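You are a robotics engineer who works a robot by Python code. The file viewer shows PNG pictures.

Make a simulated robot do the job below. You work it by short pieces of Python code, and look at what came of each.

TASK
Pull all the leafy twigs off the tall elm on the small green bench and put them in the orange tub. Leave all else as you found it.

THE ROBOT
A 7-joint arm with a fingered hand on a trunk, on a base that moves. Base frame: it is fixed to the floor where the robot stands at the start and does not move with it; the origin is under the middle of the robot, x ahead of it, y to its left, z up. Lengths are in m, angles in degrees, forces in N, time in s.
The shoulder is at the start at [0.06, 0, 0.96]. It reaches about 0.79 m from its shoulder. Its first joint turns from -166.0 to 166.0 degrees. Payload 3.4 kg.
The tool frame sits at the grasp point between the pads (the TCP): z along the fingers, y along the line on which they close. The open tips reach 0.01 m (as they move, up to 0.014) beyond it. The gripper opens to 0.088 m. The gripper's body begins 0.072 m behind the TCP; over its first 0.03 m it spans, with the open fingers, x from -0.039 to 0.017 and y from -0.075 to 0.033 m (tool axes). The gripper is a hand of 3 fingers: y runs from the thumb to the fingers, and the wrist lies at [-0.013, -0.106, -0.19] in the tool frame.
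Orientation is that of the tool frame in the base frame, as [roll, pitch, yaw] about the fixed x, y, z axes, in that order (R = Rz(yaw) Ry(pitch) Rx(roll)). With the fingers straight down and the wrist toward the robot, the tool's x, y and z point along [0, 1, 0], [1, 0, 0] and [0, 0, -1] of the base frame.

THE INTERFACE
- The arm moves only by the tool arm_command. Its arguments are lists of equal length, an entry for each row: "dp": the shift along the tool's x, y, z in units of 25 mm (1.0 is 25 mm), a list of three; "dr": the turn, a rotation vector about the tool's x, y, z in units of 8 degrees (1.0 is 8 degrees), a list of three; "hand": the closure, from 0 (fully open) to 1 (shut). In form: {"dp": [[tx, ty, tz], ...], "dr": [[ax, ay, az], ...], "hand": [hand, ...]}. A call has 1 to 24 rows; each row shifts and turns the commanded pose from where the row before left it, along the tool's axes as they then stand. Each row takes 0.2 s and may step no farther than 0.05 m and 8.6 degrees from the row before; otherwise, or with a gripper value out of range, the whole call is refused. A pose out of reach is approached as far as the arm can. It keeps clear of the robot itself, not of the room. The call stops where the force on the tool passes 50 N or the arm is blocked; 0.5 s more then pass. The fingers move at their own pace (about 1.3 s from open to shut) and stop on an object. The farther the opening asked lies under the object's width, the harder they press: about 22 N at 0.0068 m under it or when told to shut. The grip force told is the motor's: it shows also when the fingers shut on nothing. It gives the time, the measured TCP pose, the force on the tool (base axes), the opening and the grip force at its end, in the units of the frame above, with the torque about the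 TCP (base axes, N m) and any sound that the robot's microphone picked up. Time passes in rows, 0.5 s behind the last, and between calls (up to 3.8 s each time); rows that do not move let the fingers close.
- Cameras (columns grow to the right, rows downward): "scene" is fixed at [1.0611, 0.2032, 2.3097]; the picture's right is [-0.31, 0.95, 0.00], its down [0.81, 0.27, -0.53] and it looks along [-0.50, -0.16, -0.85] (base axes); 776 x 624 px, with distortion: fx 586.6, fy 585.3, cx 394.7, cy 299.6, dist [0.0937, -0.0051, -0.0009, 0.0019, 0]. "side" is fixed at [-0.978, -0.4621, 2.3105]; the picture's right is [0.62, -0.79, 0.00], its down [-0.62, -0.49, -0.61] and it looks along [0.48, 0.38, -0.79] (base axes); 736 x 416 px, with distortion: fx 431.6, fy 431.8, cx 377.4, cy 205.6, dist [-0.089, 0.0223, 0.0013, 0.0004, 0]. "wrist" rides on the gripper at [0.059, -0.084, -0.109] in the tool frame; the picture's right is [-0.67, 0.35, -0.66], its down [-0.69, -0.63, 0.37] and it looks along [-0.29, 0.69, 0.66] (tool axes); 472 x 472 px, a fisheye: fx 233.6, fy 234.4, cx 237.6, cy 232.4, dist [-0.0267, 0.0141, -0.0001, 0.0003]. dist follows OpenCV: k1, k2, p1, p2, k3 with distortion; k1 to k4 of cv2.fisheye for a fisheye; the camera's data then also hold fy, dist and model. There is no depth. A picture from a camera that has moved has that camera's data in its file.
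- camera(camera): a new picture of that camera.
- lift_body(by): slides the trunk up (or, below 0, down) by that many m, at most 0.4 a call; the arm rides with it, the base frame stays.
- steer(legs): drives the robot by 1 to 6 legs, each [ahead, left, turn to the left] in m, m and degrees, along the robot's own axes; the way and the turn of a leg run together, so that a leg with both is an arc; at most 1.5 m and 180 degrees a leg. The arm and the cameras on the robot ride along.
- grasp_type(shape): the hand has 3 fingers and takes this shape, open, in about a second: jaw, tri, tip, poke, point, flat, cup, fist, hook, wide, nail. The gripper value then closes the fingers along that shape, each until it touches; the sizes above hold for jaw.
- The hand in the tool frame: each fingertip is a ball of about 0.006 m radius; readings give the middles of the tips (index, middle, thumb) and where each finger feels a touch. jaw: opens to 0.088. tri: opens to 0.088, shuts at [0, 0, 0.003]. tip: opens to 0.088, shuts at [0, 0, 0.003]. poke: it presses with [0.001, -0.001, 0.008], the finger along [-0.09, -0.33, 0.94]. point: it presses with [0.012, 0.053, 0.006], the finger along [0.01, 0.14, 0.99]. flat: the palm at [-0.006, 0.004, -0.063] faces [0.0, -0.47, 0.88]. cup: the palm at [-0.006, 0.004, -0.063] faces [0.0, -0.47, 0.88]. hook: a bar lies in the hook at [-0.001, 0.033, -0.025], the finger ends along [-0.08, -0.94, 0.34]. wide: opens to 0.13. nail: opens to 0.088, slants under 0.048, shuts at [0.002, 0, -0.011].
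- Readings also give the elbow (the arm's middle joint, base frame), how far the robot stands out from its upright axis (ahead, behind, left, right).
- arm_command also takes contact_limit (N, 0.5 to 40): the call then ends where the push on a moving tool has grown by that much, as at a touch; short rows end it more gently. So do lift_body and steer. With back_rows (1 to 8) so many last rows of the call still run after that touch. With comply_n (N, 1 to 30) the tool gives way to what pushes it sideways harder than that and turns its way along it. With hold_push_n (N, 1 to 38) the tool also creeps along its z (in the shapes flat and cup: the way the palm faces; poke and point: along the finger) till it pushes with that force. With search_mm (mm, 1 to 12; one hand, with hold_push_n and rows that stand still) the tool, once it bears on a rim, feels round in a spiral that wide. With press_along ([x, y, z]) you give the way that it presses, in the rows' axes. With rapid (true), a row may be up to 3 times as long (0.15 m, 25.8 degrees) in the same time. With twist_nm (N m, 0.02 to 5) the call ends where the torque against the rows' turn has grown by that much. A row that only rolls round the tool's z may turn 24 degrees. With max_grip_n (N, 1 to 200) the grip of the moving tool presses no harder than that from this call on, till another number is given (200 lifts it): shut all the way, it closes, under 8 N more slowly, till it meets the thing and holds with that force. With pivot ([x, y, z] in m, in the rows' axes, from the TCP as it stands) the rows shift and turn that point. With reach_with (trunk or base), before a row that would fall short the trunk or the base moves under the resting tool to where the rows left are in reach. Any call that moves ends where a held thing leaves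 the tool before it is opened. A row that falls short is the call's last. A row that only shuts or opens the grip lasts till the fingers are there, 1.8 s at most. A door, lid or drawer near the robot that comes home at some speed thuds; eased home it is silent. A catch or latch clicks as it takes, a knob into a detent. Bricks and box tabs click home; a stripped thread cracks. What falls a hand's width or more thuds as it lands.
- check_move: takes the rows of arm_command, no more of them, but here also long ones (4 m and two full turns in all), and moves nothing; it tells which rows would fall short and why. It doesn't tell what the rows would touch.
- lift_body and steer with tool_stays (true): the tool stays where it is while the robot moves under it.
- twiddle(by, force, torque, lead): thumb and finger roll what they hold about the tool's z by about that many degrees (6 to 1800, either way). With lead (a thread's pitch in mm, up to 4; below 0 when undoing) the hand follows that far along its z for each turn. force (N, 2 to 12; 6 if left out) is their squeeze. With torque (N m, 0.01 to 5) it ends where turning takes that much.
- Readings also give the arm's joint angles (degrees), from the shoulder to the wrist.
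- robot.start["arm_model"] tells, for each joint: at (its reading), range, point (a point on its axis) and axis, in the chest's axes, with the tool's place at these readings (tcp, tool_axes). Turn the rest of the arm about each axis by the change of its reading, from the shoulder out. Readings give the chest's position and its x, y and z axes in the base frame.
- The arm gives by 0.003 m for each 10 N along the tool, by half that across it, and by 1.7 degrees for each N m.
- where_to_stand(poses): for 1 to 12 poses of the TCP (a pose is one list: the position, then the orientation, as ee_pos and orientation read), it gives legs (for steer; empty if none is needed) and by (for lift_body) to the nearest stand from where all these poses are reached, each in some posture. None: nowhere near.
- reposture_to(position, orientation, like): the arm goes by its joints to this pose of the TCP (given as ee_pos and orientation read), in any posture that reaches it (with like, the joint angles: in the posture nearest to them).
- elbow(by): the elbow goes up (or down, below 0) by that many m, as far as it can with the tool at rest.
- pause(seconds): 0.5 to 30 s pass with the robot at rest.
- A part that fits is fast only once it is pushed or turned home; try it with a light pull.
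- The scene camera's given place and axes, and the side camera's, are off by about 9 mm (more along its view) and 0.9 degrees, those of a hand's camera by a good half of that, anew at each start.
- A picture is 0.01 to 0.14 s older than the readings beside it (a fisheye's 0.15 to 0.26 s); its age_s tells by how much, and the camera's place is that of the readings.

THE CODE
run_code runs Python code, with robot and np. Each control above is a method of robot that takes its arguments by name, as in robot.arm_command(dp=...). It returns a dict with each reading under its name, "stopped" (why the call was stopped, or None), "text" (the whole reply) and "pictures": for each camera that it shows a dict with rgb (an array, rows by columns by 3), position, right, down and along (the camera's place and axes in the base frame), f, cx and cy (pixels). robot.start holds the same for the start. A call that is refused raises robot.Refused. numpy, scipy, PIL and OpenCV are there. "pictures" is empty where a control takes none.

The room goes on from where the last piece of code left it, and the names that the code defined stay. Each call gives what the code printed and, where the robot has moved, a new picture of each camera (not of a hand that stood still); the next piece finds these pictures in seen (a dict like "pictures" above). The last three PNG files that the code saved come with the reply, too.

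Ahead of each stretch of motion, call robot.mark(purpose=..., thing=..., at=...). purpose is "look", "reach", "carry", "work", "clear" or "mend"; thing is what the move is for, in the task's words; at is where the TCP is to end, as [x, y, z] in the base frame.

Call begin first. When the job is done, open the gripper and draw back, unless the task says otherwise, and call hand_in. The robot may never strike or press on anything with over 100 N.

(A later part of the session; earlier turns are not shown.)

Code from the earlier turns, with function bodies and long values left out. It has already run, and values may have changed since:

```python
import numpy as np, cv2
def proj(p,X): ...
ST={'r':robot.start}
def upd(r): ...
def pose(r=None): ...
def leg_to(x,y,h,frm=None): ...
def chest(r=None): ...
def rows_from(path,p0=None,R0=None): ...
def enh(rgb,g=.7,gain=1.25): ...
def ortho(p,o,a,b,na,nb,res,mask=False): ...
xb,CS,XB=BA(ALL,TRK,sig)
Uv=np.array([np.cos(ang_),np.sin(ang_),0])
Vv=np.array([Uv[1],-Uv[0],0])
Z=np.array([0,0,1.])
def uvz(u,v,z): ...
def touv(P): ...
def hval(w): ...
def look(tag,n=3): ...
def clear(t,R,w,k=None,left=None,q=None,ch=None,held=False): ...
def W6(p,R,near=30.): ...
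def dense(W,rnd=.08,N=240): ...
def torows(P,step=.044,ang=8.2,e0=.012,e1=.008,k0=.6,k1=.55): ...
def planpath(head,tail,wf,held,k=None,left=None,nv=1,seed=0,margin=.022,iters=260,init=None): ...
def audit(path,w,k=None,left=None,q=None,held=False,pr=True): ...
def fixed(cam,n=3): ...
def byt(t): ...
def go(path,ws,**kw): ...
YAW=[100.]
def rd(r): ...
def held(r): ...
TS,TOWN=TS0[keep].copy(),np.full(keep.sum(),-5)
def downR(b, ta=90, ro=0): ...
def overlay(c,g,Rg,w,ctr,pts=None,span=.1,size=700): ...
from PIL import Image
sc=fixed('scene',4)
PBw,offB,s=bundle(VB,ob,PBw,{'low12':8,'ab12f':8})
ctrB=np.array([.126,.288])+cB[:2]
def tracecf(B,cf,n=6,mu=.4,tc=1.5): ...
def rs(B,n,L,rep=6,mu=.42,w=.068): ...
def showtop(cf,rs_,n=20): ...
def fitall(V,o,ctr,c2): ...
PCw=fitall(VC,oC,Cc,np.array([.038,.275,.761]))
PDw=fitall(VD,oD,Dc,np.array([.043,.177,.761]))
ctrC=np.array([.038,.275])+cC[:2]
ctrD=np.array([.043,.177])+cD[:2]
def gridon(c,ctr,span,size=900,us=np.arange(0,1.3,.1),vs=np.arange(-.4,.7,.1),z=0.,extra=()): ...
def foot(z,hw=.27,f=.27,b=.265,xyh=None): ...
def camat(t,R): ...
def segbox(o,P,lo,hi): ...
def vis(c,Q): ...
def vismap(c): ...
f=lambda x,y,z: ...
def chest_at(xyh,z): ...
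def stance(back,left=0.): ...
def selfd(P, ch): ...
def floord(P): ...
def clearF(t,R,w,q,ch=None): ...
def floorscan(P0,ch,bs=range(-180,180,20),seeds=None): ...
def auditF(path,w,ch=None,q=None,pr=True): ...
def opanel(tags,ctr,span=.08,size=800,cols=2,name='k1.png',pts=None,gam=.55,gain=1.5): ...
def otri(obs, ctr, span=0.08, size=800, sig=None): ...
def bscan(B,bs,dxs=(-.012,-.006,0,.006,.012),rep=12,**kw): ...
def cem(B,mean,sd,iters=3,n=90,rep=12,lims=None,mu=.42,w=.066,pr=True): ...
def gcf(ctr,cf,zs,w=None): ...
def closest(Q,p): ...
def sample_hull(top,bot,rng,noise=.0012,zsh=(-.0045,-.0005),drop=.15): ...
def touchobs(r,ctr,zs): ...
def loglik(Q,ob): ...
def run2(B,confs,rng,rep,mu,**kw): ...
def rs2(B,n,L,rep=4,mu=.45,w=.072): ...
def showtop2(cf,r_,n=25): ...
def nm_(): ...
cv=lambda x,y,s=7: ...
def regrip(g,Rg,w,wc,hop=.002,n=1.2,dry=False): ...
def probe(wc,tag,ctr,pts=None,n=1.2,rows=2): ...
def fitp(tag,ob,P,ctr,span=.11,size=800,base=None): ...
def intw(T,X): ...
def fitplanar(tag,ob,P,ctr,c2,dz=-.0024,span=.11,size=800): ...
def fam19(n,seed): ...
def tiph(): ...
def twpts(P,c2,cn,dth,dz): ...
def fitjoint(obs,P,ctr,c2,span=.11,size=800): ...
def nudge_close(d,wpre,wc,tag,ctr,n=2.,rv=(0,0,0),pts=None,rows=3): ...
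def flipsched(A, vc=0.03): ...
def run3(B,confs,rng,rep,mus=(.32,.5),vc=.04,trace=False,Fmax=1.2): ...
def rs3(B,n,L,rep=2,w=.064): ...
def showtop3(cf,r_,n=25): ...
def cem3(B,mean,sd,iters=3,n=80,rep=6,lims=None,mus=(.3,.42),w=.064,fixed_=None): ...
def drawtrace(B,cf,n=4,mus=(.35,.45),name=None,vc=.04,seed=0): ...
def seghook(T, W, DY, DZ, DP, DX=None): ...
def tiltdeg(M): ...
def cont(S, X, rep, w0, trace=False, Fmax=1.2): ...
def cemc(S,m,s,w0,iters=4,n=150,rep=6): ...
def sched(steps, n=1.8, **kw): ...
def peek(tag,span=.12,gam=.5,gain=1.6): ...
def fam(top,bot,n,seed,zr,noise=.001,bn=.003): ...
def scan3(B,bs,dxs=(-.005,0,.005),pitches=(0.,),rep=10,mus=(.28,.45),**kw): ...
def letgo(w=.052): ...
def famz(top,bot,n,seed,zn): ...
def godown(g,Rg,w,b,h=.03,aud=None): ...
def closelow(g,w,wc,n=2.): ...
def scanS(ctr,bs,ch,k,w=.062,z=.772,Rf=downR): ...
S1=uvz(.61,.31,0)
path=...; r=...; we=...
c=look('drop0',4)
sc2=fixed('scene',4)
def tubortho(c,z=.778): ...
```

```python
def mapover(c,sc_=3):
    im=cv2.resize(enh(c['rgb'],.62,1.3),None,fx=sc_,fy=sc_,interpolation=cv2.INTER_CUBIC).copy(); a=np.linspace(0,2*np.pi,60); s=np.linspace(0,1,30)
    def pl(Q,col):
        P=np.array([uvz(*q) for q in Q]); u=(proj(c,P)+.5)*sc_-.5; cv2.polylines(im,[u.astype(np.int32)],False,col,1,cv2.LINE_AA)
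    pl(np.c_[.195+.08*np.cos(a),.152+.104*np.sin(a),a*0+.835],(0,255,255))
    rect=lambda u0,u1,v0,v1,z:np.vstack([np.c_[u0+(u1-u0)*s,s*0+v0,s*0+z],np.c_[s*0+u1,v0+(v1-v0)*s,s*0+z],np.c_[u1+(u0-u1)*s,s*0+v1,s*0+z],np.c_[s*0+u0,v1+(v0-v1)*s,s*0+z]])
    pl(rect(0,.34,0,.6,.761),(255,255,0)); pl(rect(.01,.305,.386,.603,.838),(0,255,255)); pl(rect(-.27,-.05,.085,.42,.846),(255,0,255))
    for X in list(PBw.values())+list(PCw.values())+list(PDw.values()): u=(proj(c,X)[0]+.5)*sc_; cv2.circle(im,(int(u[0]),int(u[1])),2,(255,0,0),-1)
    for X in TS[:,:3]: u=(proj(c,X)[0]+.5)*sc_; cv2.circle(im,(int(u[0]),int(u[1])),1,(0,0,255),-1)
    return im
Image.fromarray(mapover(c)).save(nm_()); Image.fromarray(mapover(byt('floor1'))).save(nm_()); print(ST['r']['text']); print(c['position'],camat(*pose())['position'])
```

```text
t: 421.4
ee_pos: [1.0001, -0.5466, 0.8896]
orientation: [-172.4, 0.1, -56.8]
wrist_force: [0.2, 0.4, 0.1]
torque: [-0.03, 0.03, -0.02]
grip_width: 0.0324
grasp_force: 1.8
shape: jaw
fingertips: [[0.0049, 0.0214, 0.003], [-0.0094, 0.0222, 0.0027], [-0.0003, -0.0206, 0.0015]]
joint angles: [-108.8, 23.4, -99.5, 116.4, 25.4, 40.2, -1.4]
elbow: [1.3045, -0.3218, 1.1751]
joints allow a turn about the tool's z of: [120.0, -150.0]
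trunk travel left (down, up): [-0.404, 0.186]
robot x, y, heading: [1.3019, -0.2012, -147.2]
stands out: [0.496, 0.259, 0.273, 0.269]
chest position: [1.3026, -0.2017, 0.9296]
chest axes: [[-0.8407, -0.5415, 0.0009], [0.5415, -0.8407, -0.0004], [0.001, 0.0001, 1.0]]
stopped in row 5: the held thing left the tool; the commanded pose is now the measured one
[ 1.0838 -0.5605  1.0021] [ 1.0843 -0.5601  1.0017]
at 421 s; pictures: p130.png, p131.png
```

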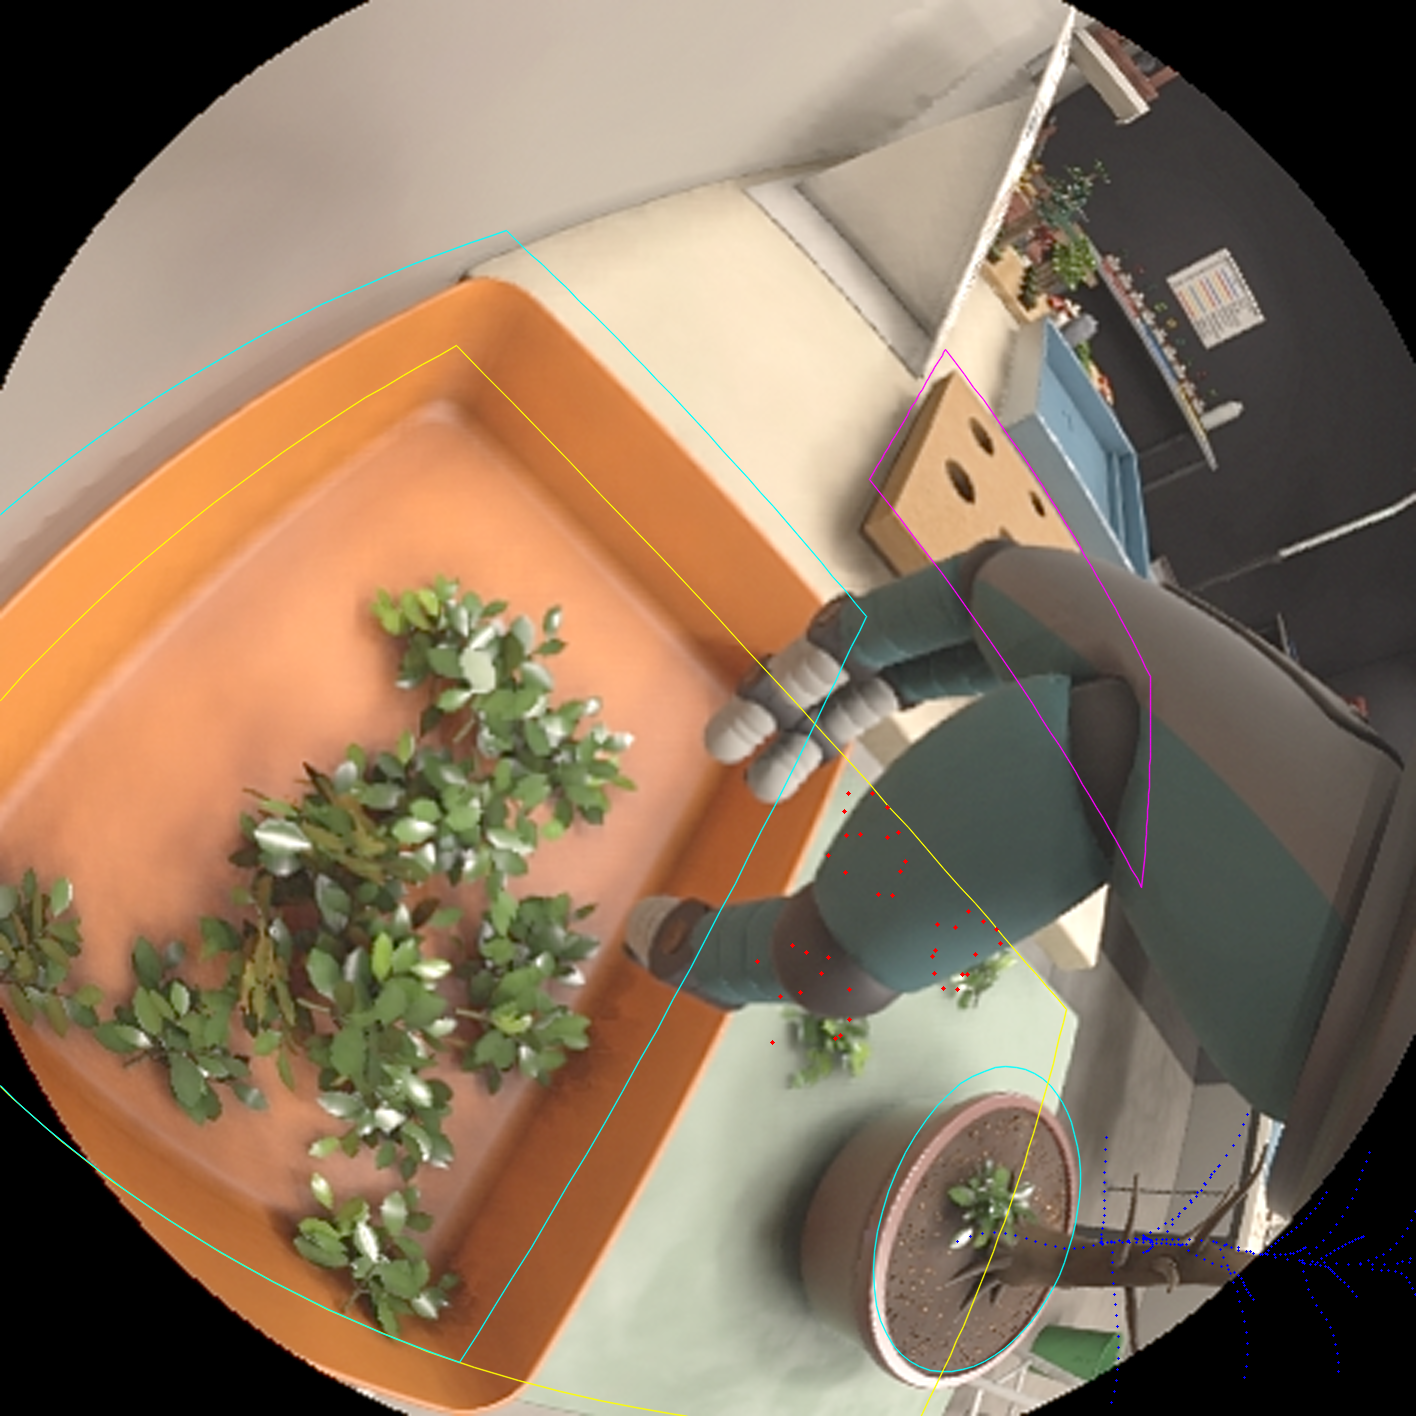

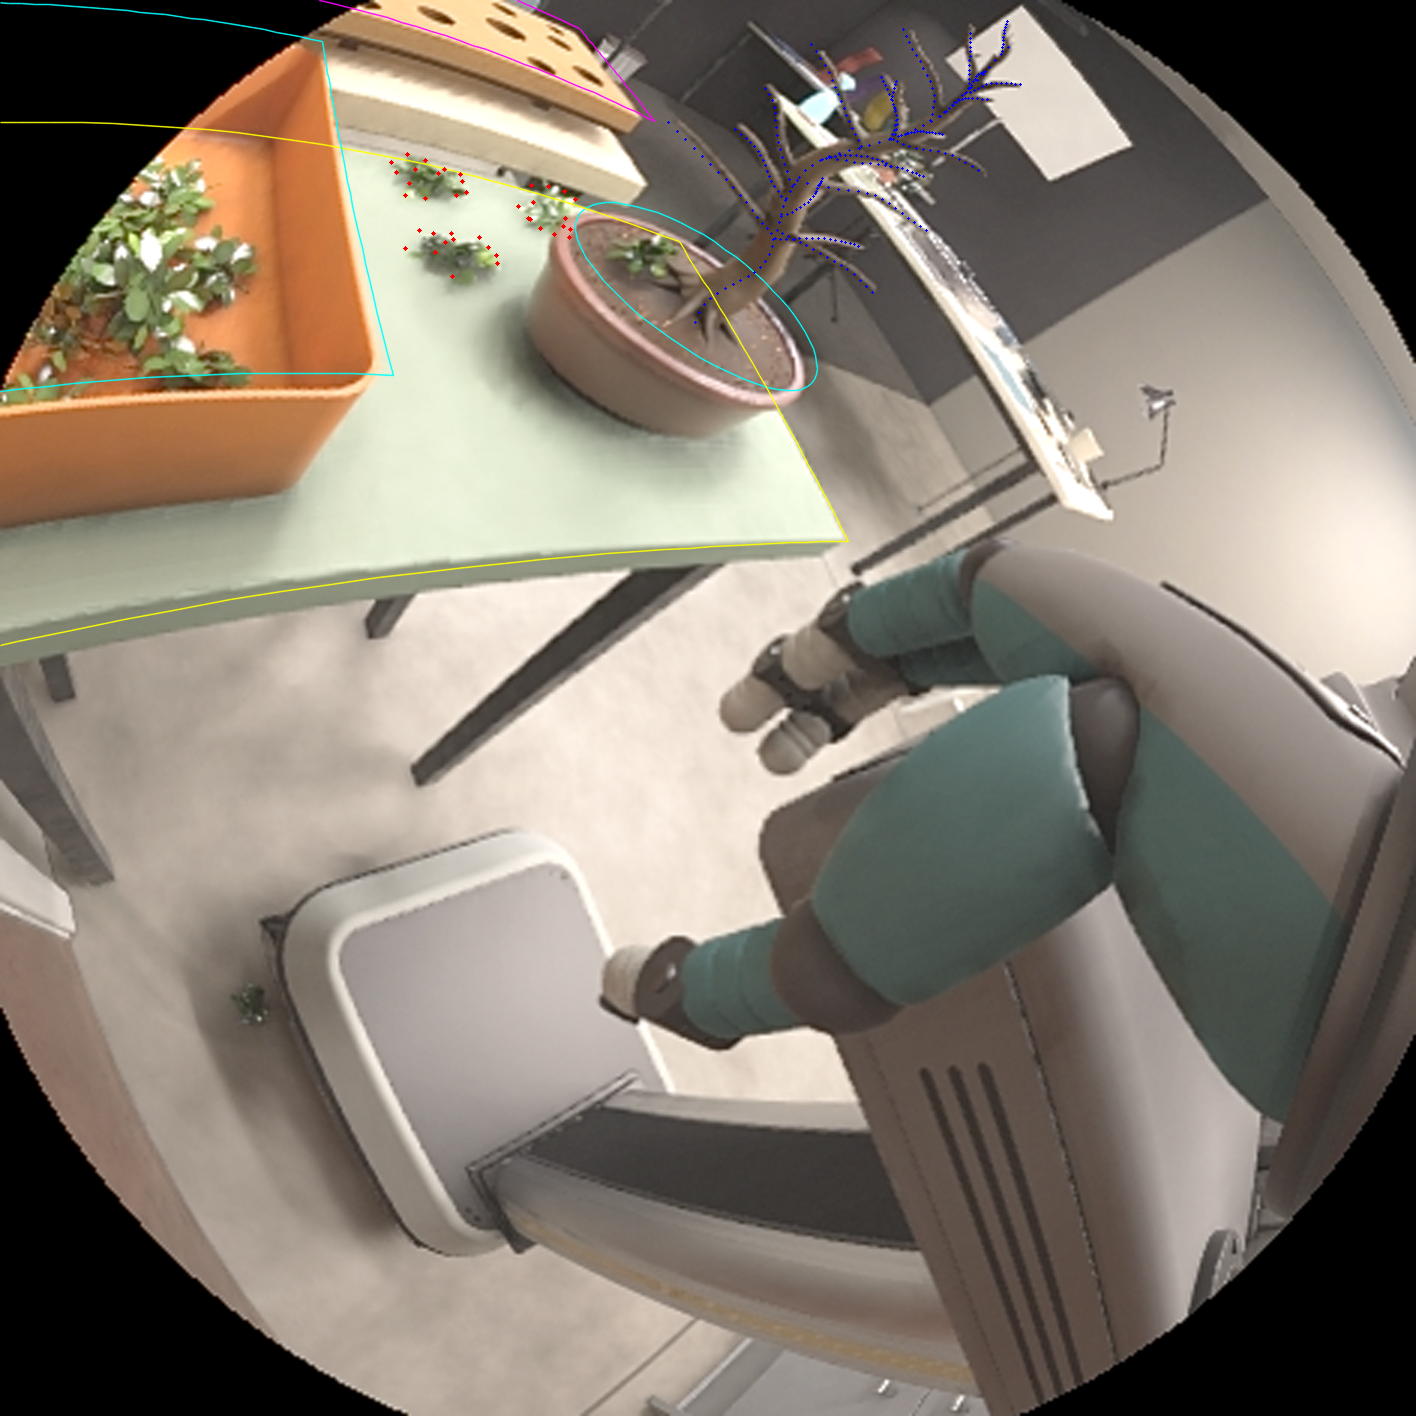

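```python
r=upd(robot.pause(seconds=.5)); print(touv(pose()[0]),r['robot x, y, heading'])
c=look('drop0b',4); Image.fromarray(mapover(c)).save(nm_())
```

```text
[0.1677 0.4316 0.8895] [1.3019, -0.2014, -147.2]
at 422 s; pictures: scene, wrist, side, p132.png
```

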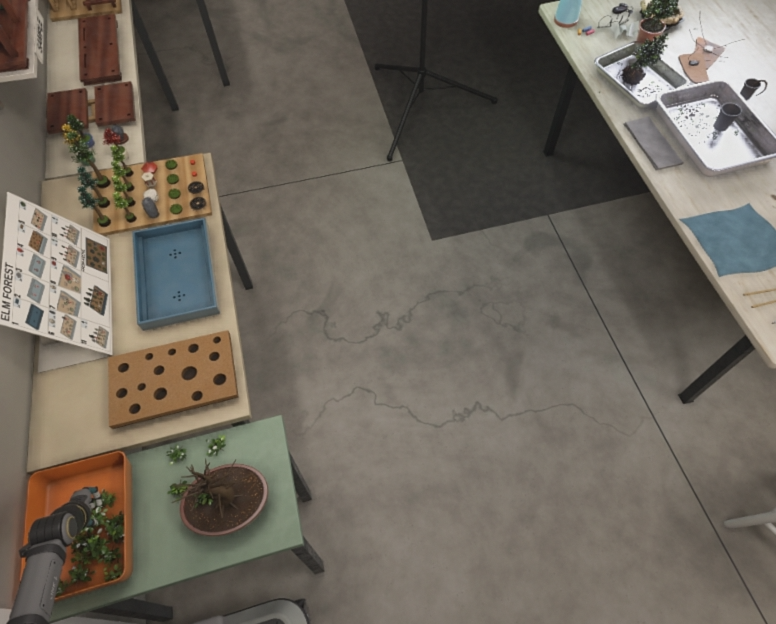

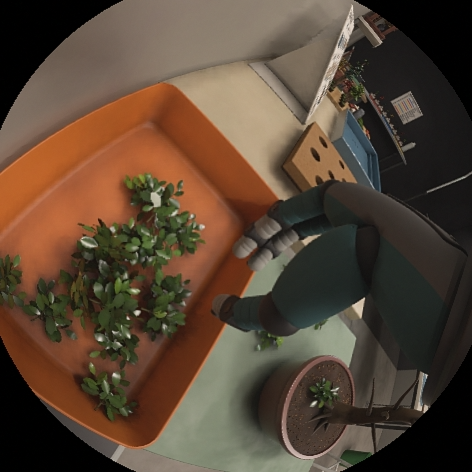

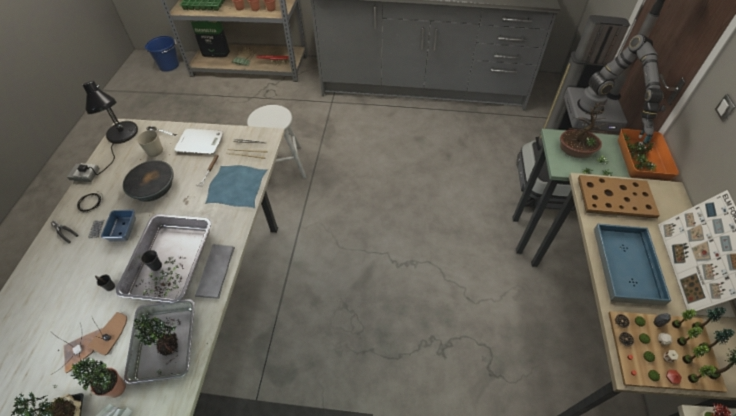

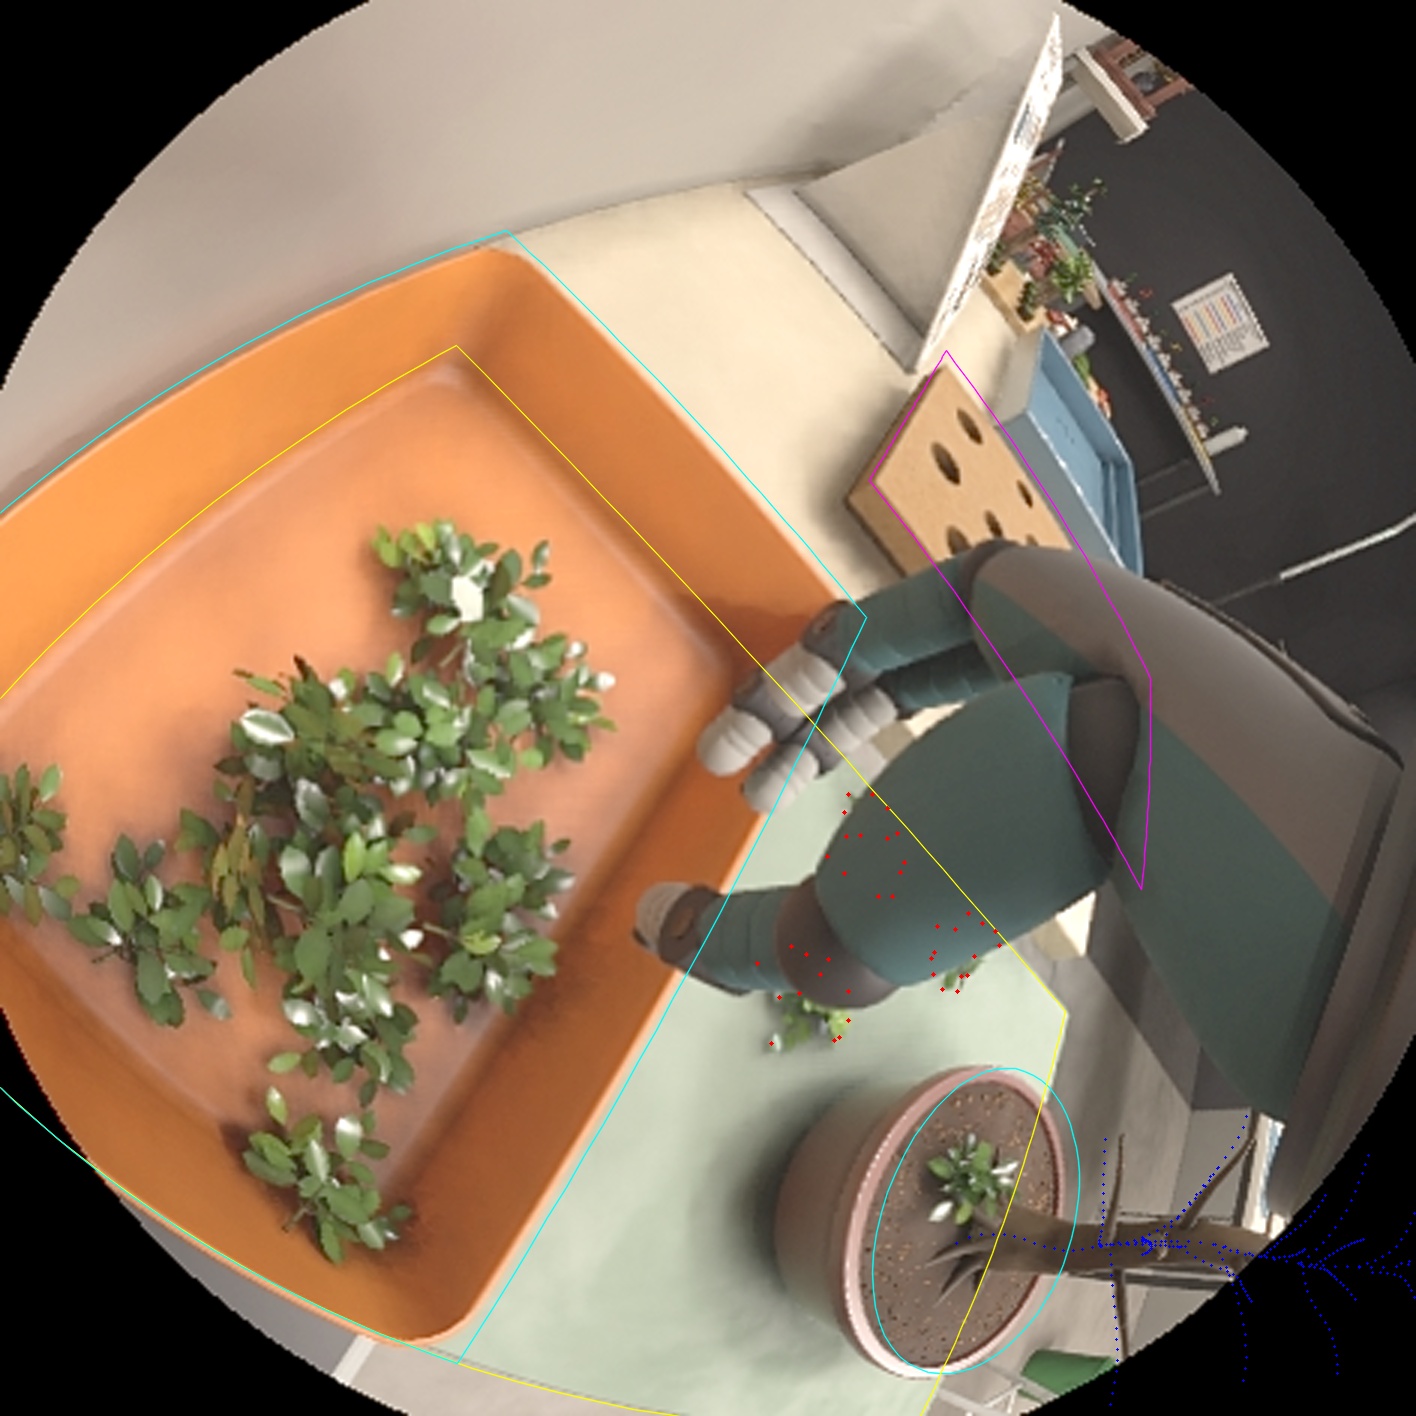

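```python
import inspect,time
c=look('s0',3)
Image.fromarray(cv2.resize(c['rgb'],None,fx=2.5,fy=2.5,interpolation=cv2.INTER_CUBIC)).save(nm_())
print(touv(pose()[0]),touv(np.array(c['position'])))
```

```text
[0.1677 0.4316 0.8895] [0.2304 0.4887 1.0019]
at 422 s; pictures: p133.png
```

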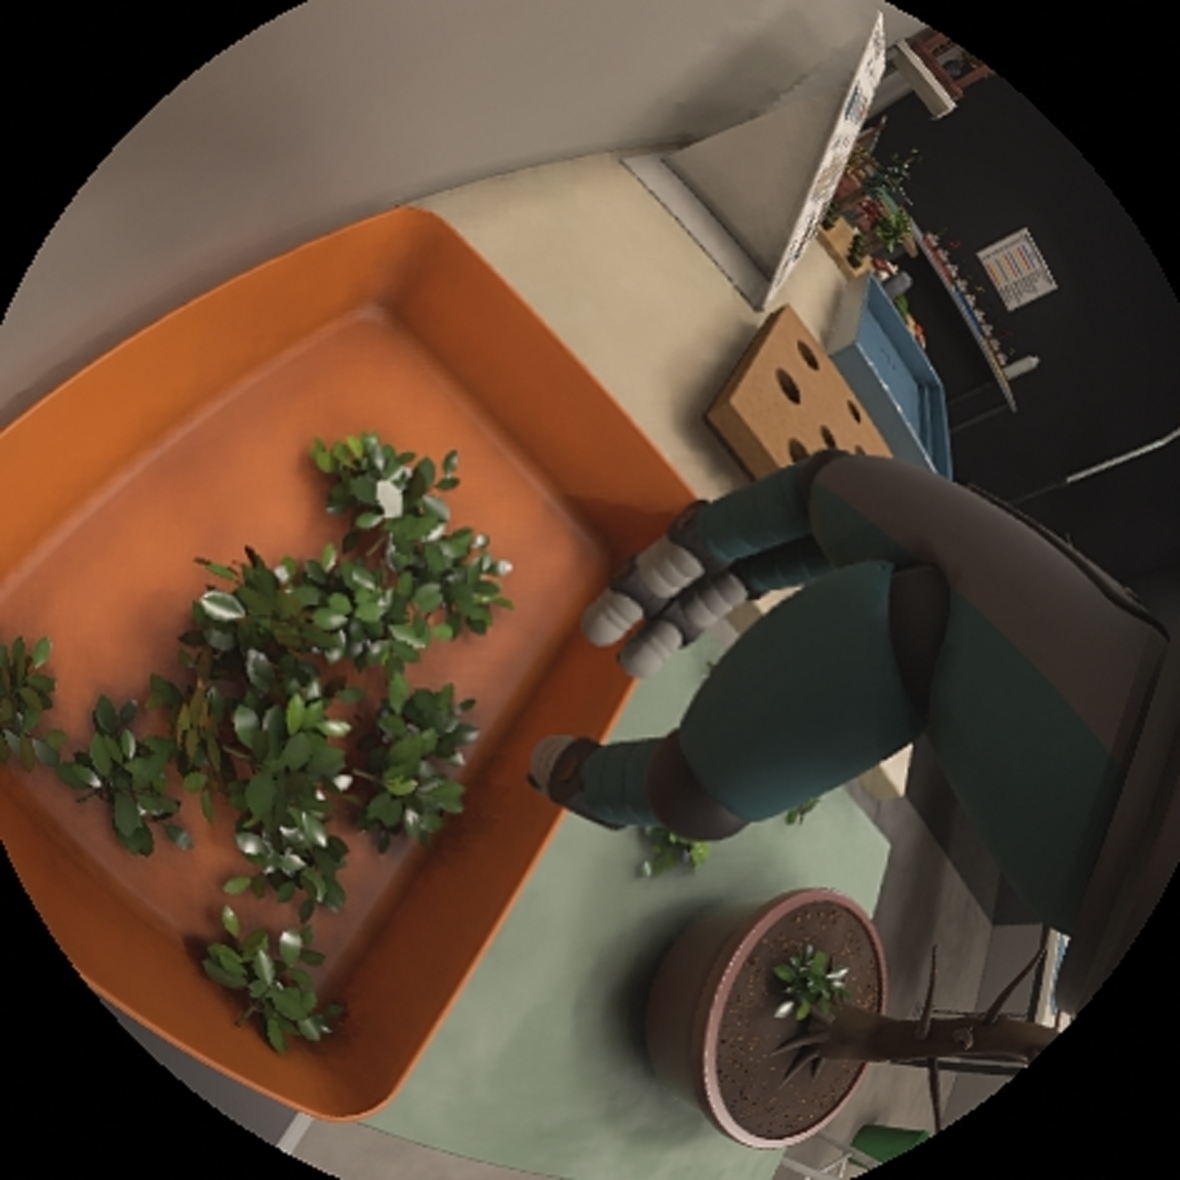

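```python
ch=chest()
print('C',touv(ctrC)); scanS(touv(ctrC),[60,75,90,105,120,135],ch,1)
print('B',touv(ctrB)); scanS(touv(ctrB),[30,45,60,75,90,135,150,165,180],ch,13)
print('D',touv(ctrD)); scanS(touv(ctrD),[45,60,75,90,120,135,150],ch,6)
print([ (c_.get('tag')) for c_ in CS[-60:]])
print(type(PCw), np.round([touv(p) for p in (PCw.values() if isinstance(PCw,dict) else PCw)],4))
```

```text
Traceback (most recent call last):
  File "code276", line 2, in <module>
    print('C',touv(ctrC)); scanS(touv(ctrC),[60,75,90,105,120,135],ch,1)
              ~~~~^^^^^^
  File "code25", line 4, in touv
    def touv(P): P=np.asarray(P); return np.stack([(P-O)@Uv,(P-O)@Vv,P[...,2]],-1)
                                                    ~^~
ValueError: operands could not be broadcast together with shapes (2,) (3,)
at 422 s; pictures: none, as the robot has not moved
```

```python
print('C',ctrC); scanS(ctrC,[60,75,90,105,120,135],ch,1)
print('B',ctrB); scanS(ctrB,[30,45,60,75,90,135,150,165,180],ch,13)
print('D',ctrD); scanS(ctrD,[45,60,75,90,120,135,150],ch,6)
print([ (c_.get('tag')) for c_ in CS[-70:]])
print(type(PCw), np.round([touv(p) for p in (PCw.values() if isinstance(PCw,dict) else PCw)],4))
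```

```text
C [0.035 0.279]
  b 60 hand: wood 79 side -2 arm (30, 57, [-25, 39, -23, 90, -30, 43, 88])
  b 75 hand: wood 93 side 8 arm (30, 62, [-36, 49, -41, 81, -9, 53, 88])
  b 90 hand: wood 100 side 20 arm (30, 49, [-33, 55, -41, 70, -4, 66, 97])
  b 105 hand: wood 100 side 17 arm (30, 34, [-21, 58, -25, 57, -13, 81, 113])
  b 120 hand: wood 95 side 9 arm (30, 19, [-17, 67, -26, 39, -7, 96, 122])
  b 135 hand: wood 88 side 2 arm None
B [0.128 0.283]
  b 30 hand: wood 10 side 21 arm (14, 21, [-34, 16, -33, 126, -51, 15, 82])
  b 45 hand: wood 21 side 21 arm (25, 25, [-38, 20, -34, 122, -46, 26, 93])
  b 60 hand: wood 24 side 15 arm (30, 31, [-39, 24, -33, 116, -39, 37, 100])
  b 75 hand: wood 22 side 4 arm (30, 38, [-38, 28, -31, 109, -31, 47, 107])
  b 90 hand: wood 18 side -4 arm (30, 46, [-37, 34, -31, 101, -24, 58, 114])
  b 135 hand: wood 17 side -7 arm (30, 28, [-28, 49, -31, 77, -2, 87, 136])
  b 150 hand: wood 15 side -4 arm (30, 20, [-24, 53, -33, 70, 6, 95, 144])
  b 165 hand: wood 16 side 2 arm (30, 14, [-21, 57, -35, 64, 15, 101, 154])
  b 180 hand: wood 20 side 11 arm (30, 9, [-20, 60, -40, 61, 26, 106, 163])
D [0.042 0.177]
  b 45 hand: wood -1 side -3 arm (-1, 49, [-37, 51, -62, 98, 45, 27, 8])
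  b 60 hand: wood 23 side 5 arm (24, 51, [-43, 67, -76, 92, 52, 41, 25])
  b 75 hand: wood 43 side 15 arm (30, 62, [-25, 48, -42, 85, -8, 44, 78])
  b 90 hand: wood 57 side 21 arm (30, 58, [-24, 53, -43, 75, -5, 57, 88])
  b 120 hand: wood 81 side 16 arm (30, 28, [-9, 64, -28, 48, -9, 87, 114])
  b 135 hand: wood 81 side 9 arm (8, 6, [-3, 82, -54, 16, 22, 109, 120])
  b 150 hand: wood 80 side 3 arm None
['pre4', 'at4', 'pre9', 'pre13', 'after13', 'pre14', 'pre8', 'pre11', 'pre18', 'pre15', 'pre10', 'pre2', 'pre17', 'pre3', 'pre0', 'after0', 'pre5', 'pre7', 'rel7', 'ab12', 'slip12', 'ab12b', 'hold12', 'ab12c', 'ab12d', 'at12n', 'lift12', 'ab12e', 'low12', 'ab12f', 'ab12f2', 'ab12g', 'slip12b', 'pre12v', 'slip12c', 'pre12w', 'rel12', 'floor1', 'f19a', 'f19b', 'f19c', 'f19d', 'f19e', 'f19f', 'f19g', 'f19h', 'f19i', 'f19j', 'f19k', 'f19l', 'f19m', 'f19n', 'f19o', 'f19p', 'f19q', 'f19r', 'f19s', 'f19t', 'f19u', 's0', 'f0a', 'f0b', 'f0c', 'f0d', 'f0e', 'f0f', 'f0g', 'drop0', 'drop0b', 's0']
<class 'dict'> [[0.0154 0.2628 0.7685]
 [0.0233 0.2692 0.7686]
 [0.0561 0.2986 0.7637]
 [0.056  0.2838 0.7637]
 [0.0226 0.3061 0.7689]
 [0.0306 0.3019 0.766 ]
 [0.0138 0.2942 0.7729]
 [0.0089 0.2772 0.7691]
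 [0.0326 0.2578 0.7761]
 [0.0375 0.256  0.7739]
 [0.0527 0.2557 0.7739]
 [0.058  0.2643 0.7725]
 [0.0387 0.2922 0.7634]
 [0.0428 0.2954 0.7774]]
at 422 s; pictures: none, as the robot has not moved
```

```python
print(touv(pose()[0]),ST['r']['t'],YAW)
YAW[0]=33.
cfC=dict(b=93,dx=.002,dy=0.,pitch=-1.,tilt=0.,up=.0012,w=.066)
gC,RC=gcf(ctrC,cfC,.761); print(touv(gC))
t,R=pose(); w0=W6(t,R,YAW[0]); wg=W6(gC,RC,32.9-cfC['b'])
P,c=planpath([w0],[wg+np.r_[0,0,.085,0,0,0],wg+np.r_[0,0,.04,0,0,0]],lambda s:.03+.036*s,False,k=1,margin=.018,iters=120)
path=torows(P,step=.04,e0=.012,e1=.008); ws=list(np.linspace(.034,.066,len(path)))
o=audit(path,ws,1); print(np.round([touv(p) for p,_ in path],3))
dp,dr=rows_from(path); print(robot.check_move(dp=dp,dr=dr,hand=[hval(w) for w in ws])['text'])
opanel(['ab12f','pre12v','ab12g','lift12','floor1','rel12'],uvz(ctrC[0],ctrC[1],.768),span=.09,size=600,cols=3,name=nm_(),pts=PCw)
```

```text
[0.1677 0.4316 0.8895] 421.9 [np.float64(27.900564475635832)]
[0.033  0.2789 0.7723]
rows 14 clear wood/leaf/room [0.097 0.047 0.023] at [ 7 13  8] ikerr 0.0001 jump 9 margin 33 [-44.  74. -81.  65.  35.  79.  78.]
[[0.158 0.42  0.887]
 [0.146 0.407 0.884]
 [0.135 0.394 0.882]
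 [0.124 0.382 0.879]
 [0.112 0.369 0.876]
 [0.101 0.356 0.874]
 [0.09  0.343 0.871]
 [0.078 0.33  0.868]
 [0.067 0.317 0.865]
 [0.056 0.305 0.862]
 [0.044 0.292 0.855]
 [0.034 0.28  0.839]
 [0.033 0.279 0.822]
 [0.033 0.279 0.812]]
every row is in reach
fingertips at the last pose, as now bent (base frame): [[0.791, -0.477, 0.809], [0.802, -0.469, 0.809], [0.815, -0.509, 0.809]]
at 422 s; pictures: scene, wrist, side, p134.png
```

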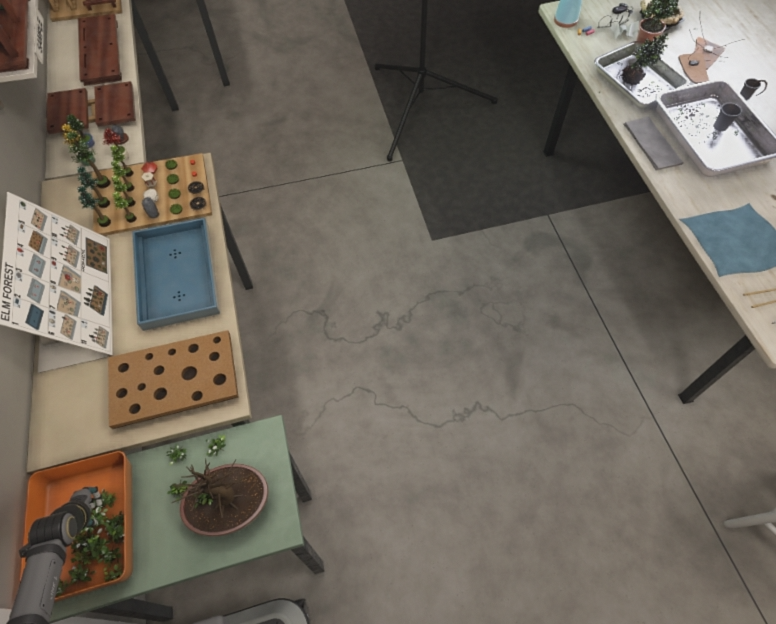

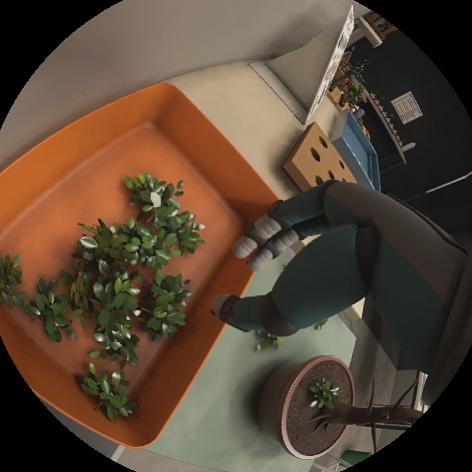

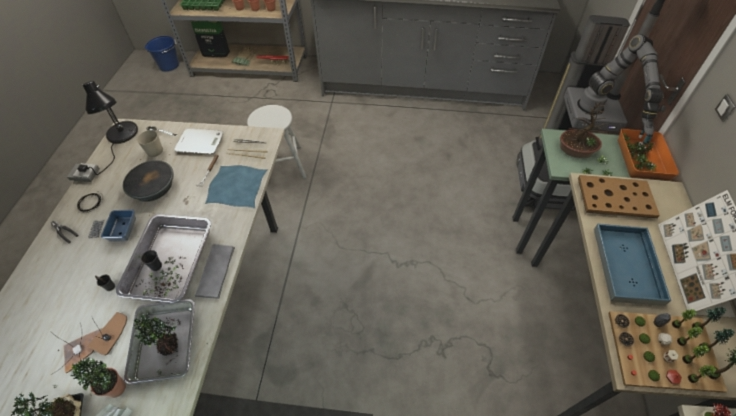

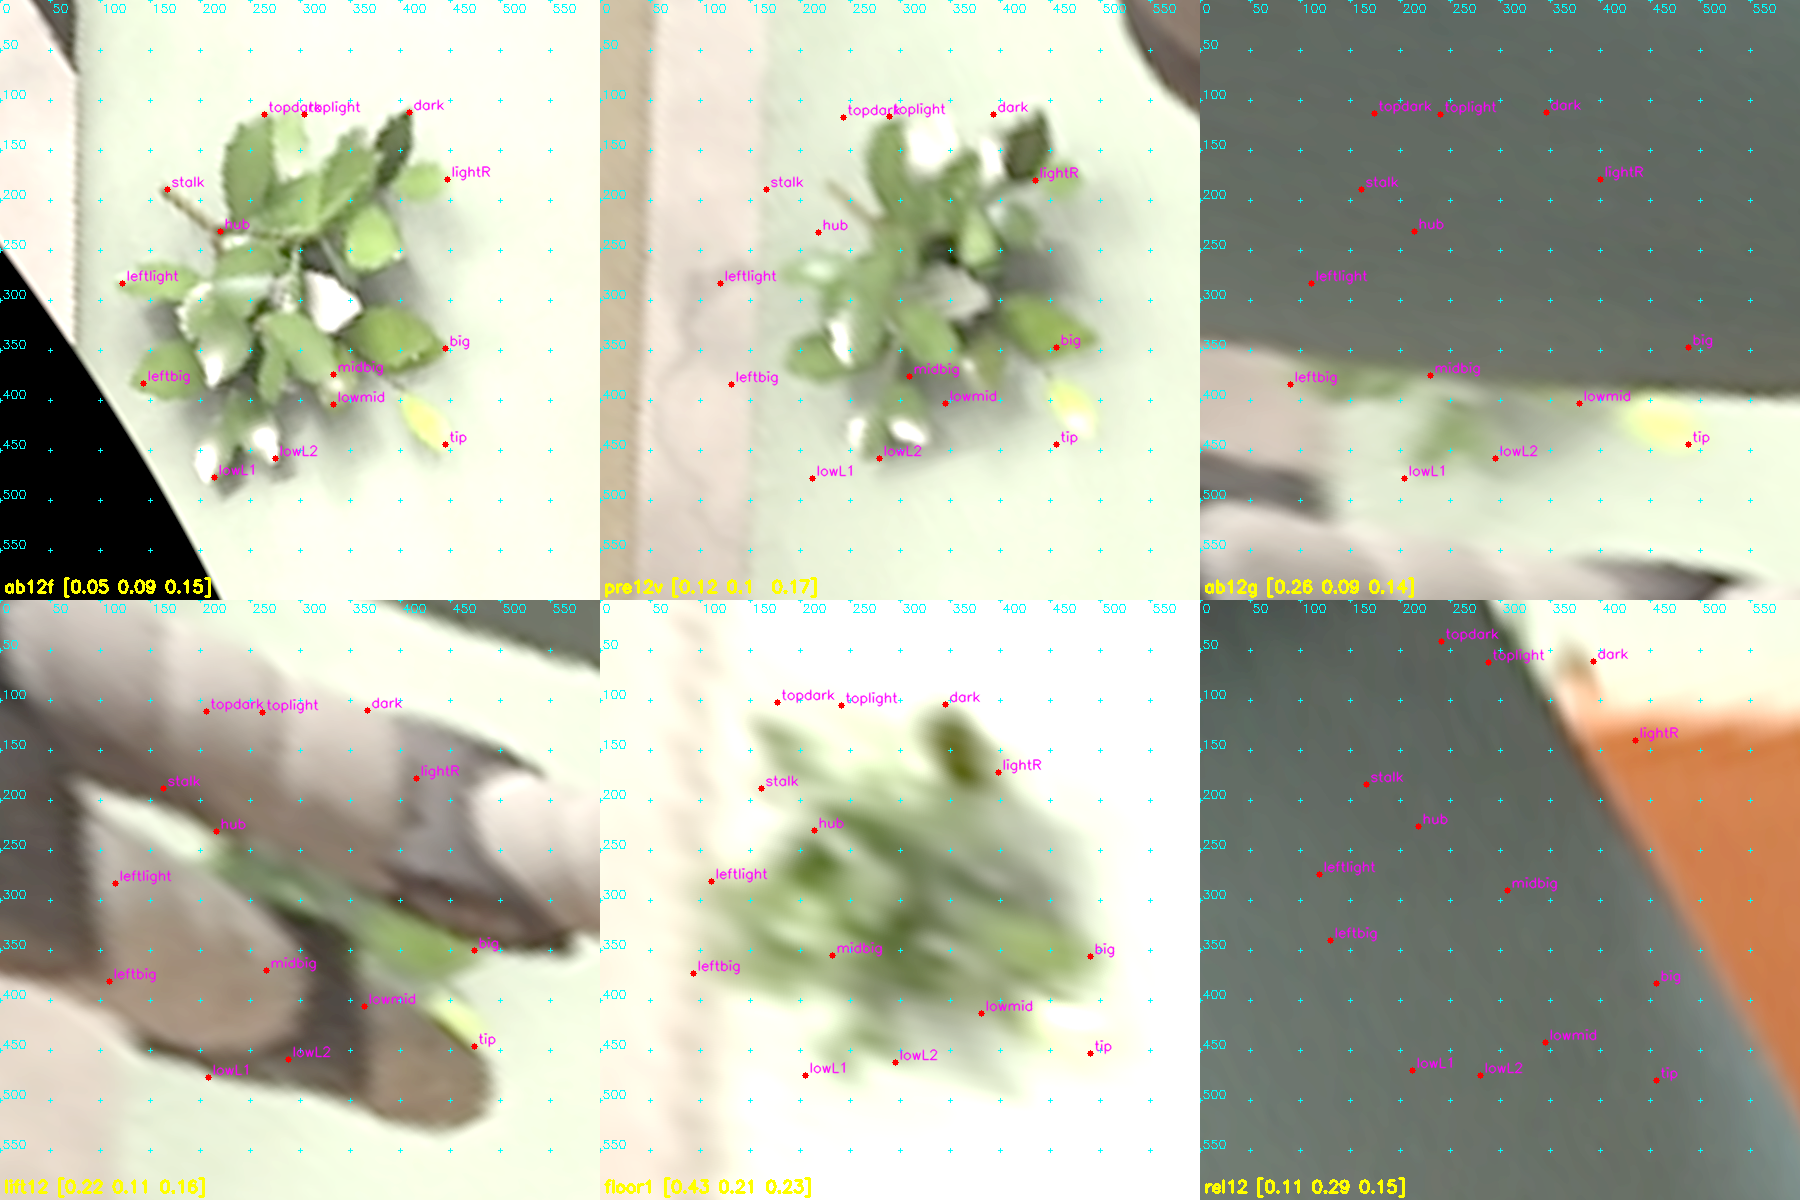

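```python
robot.mark(purpose='mend',thing='fallen leafy twig',at=gC.tolist())
r=go(path,ws,max_grip_n=20); YAW[0]=wg[3]
print(r['elbow'] if 'elbow' in r else None, tiph())
c=look('cC1',3)
im,v=overlay(c,gC,RC,.066,uvz(ctrC[0],ctrC[1],.768),list(PCw.values()),span=.11,size=800); Image.fromarray(im).save(nm_())
opanel(['ab12f','cC1'],uvz(ctrC[0],ctrC[1],.768),span=.08,size=800,cols=2,name=nm_(),pts=PCw)
```

```text
go: t 425.9 None err mm [-1.4 -1.6  0.7] deg 0.3 w 0.0655 grip 0.0 q [-44.  74. -80.  63.  34.  80.  79.] [] {}
[1.1598, -0.4689, 0.9973] [810.7 811.3 809.5]
at 426 s; pictures: scene, wrist, side, p135.png, p136.png
```

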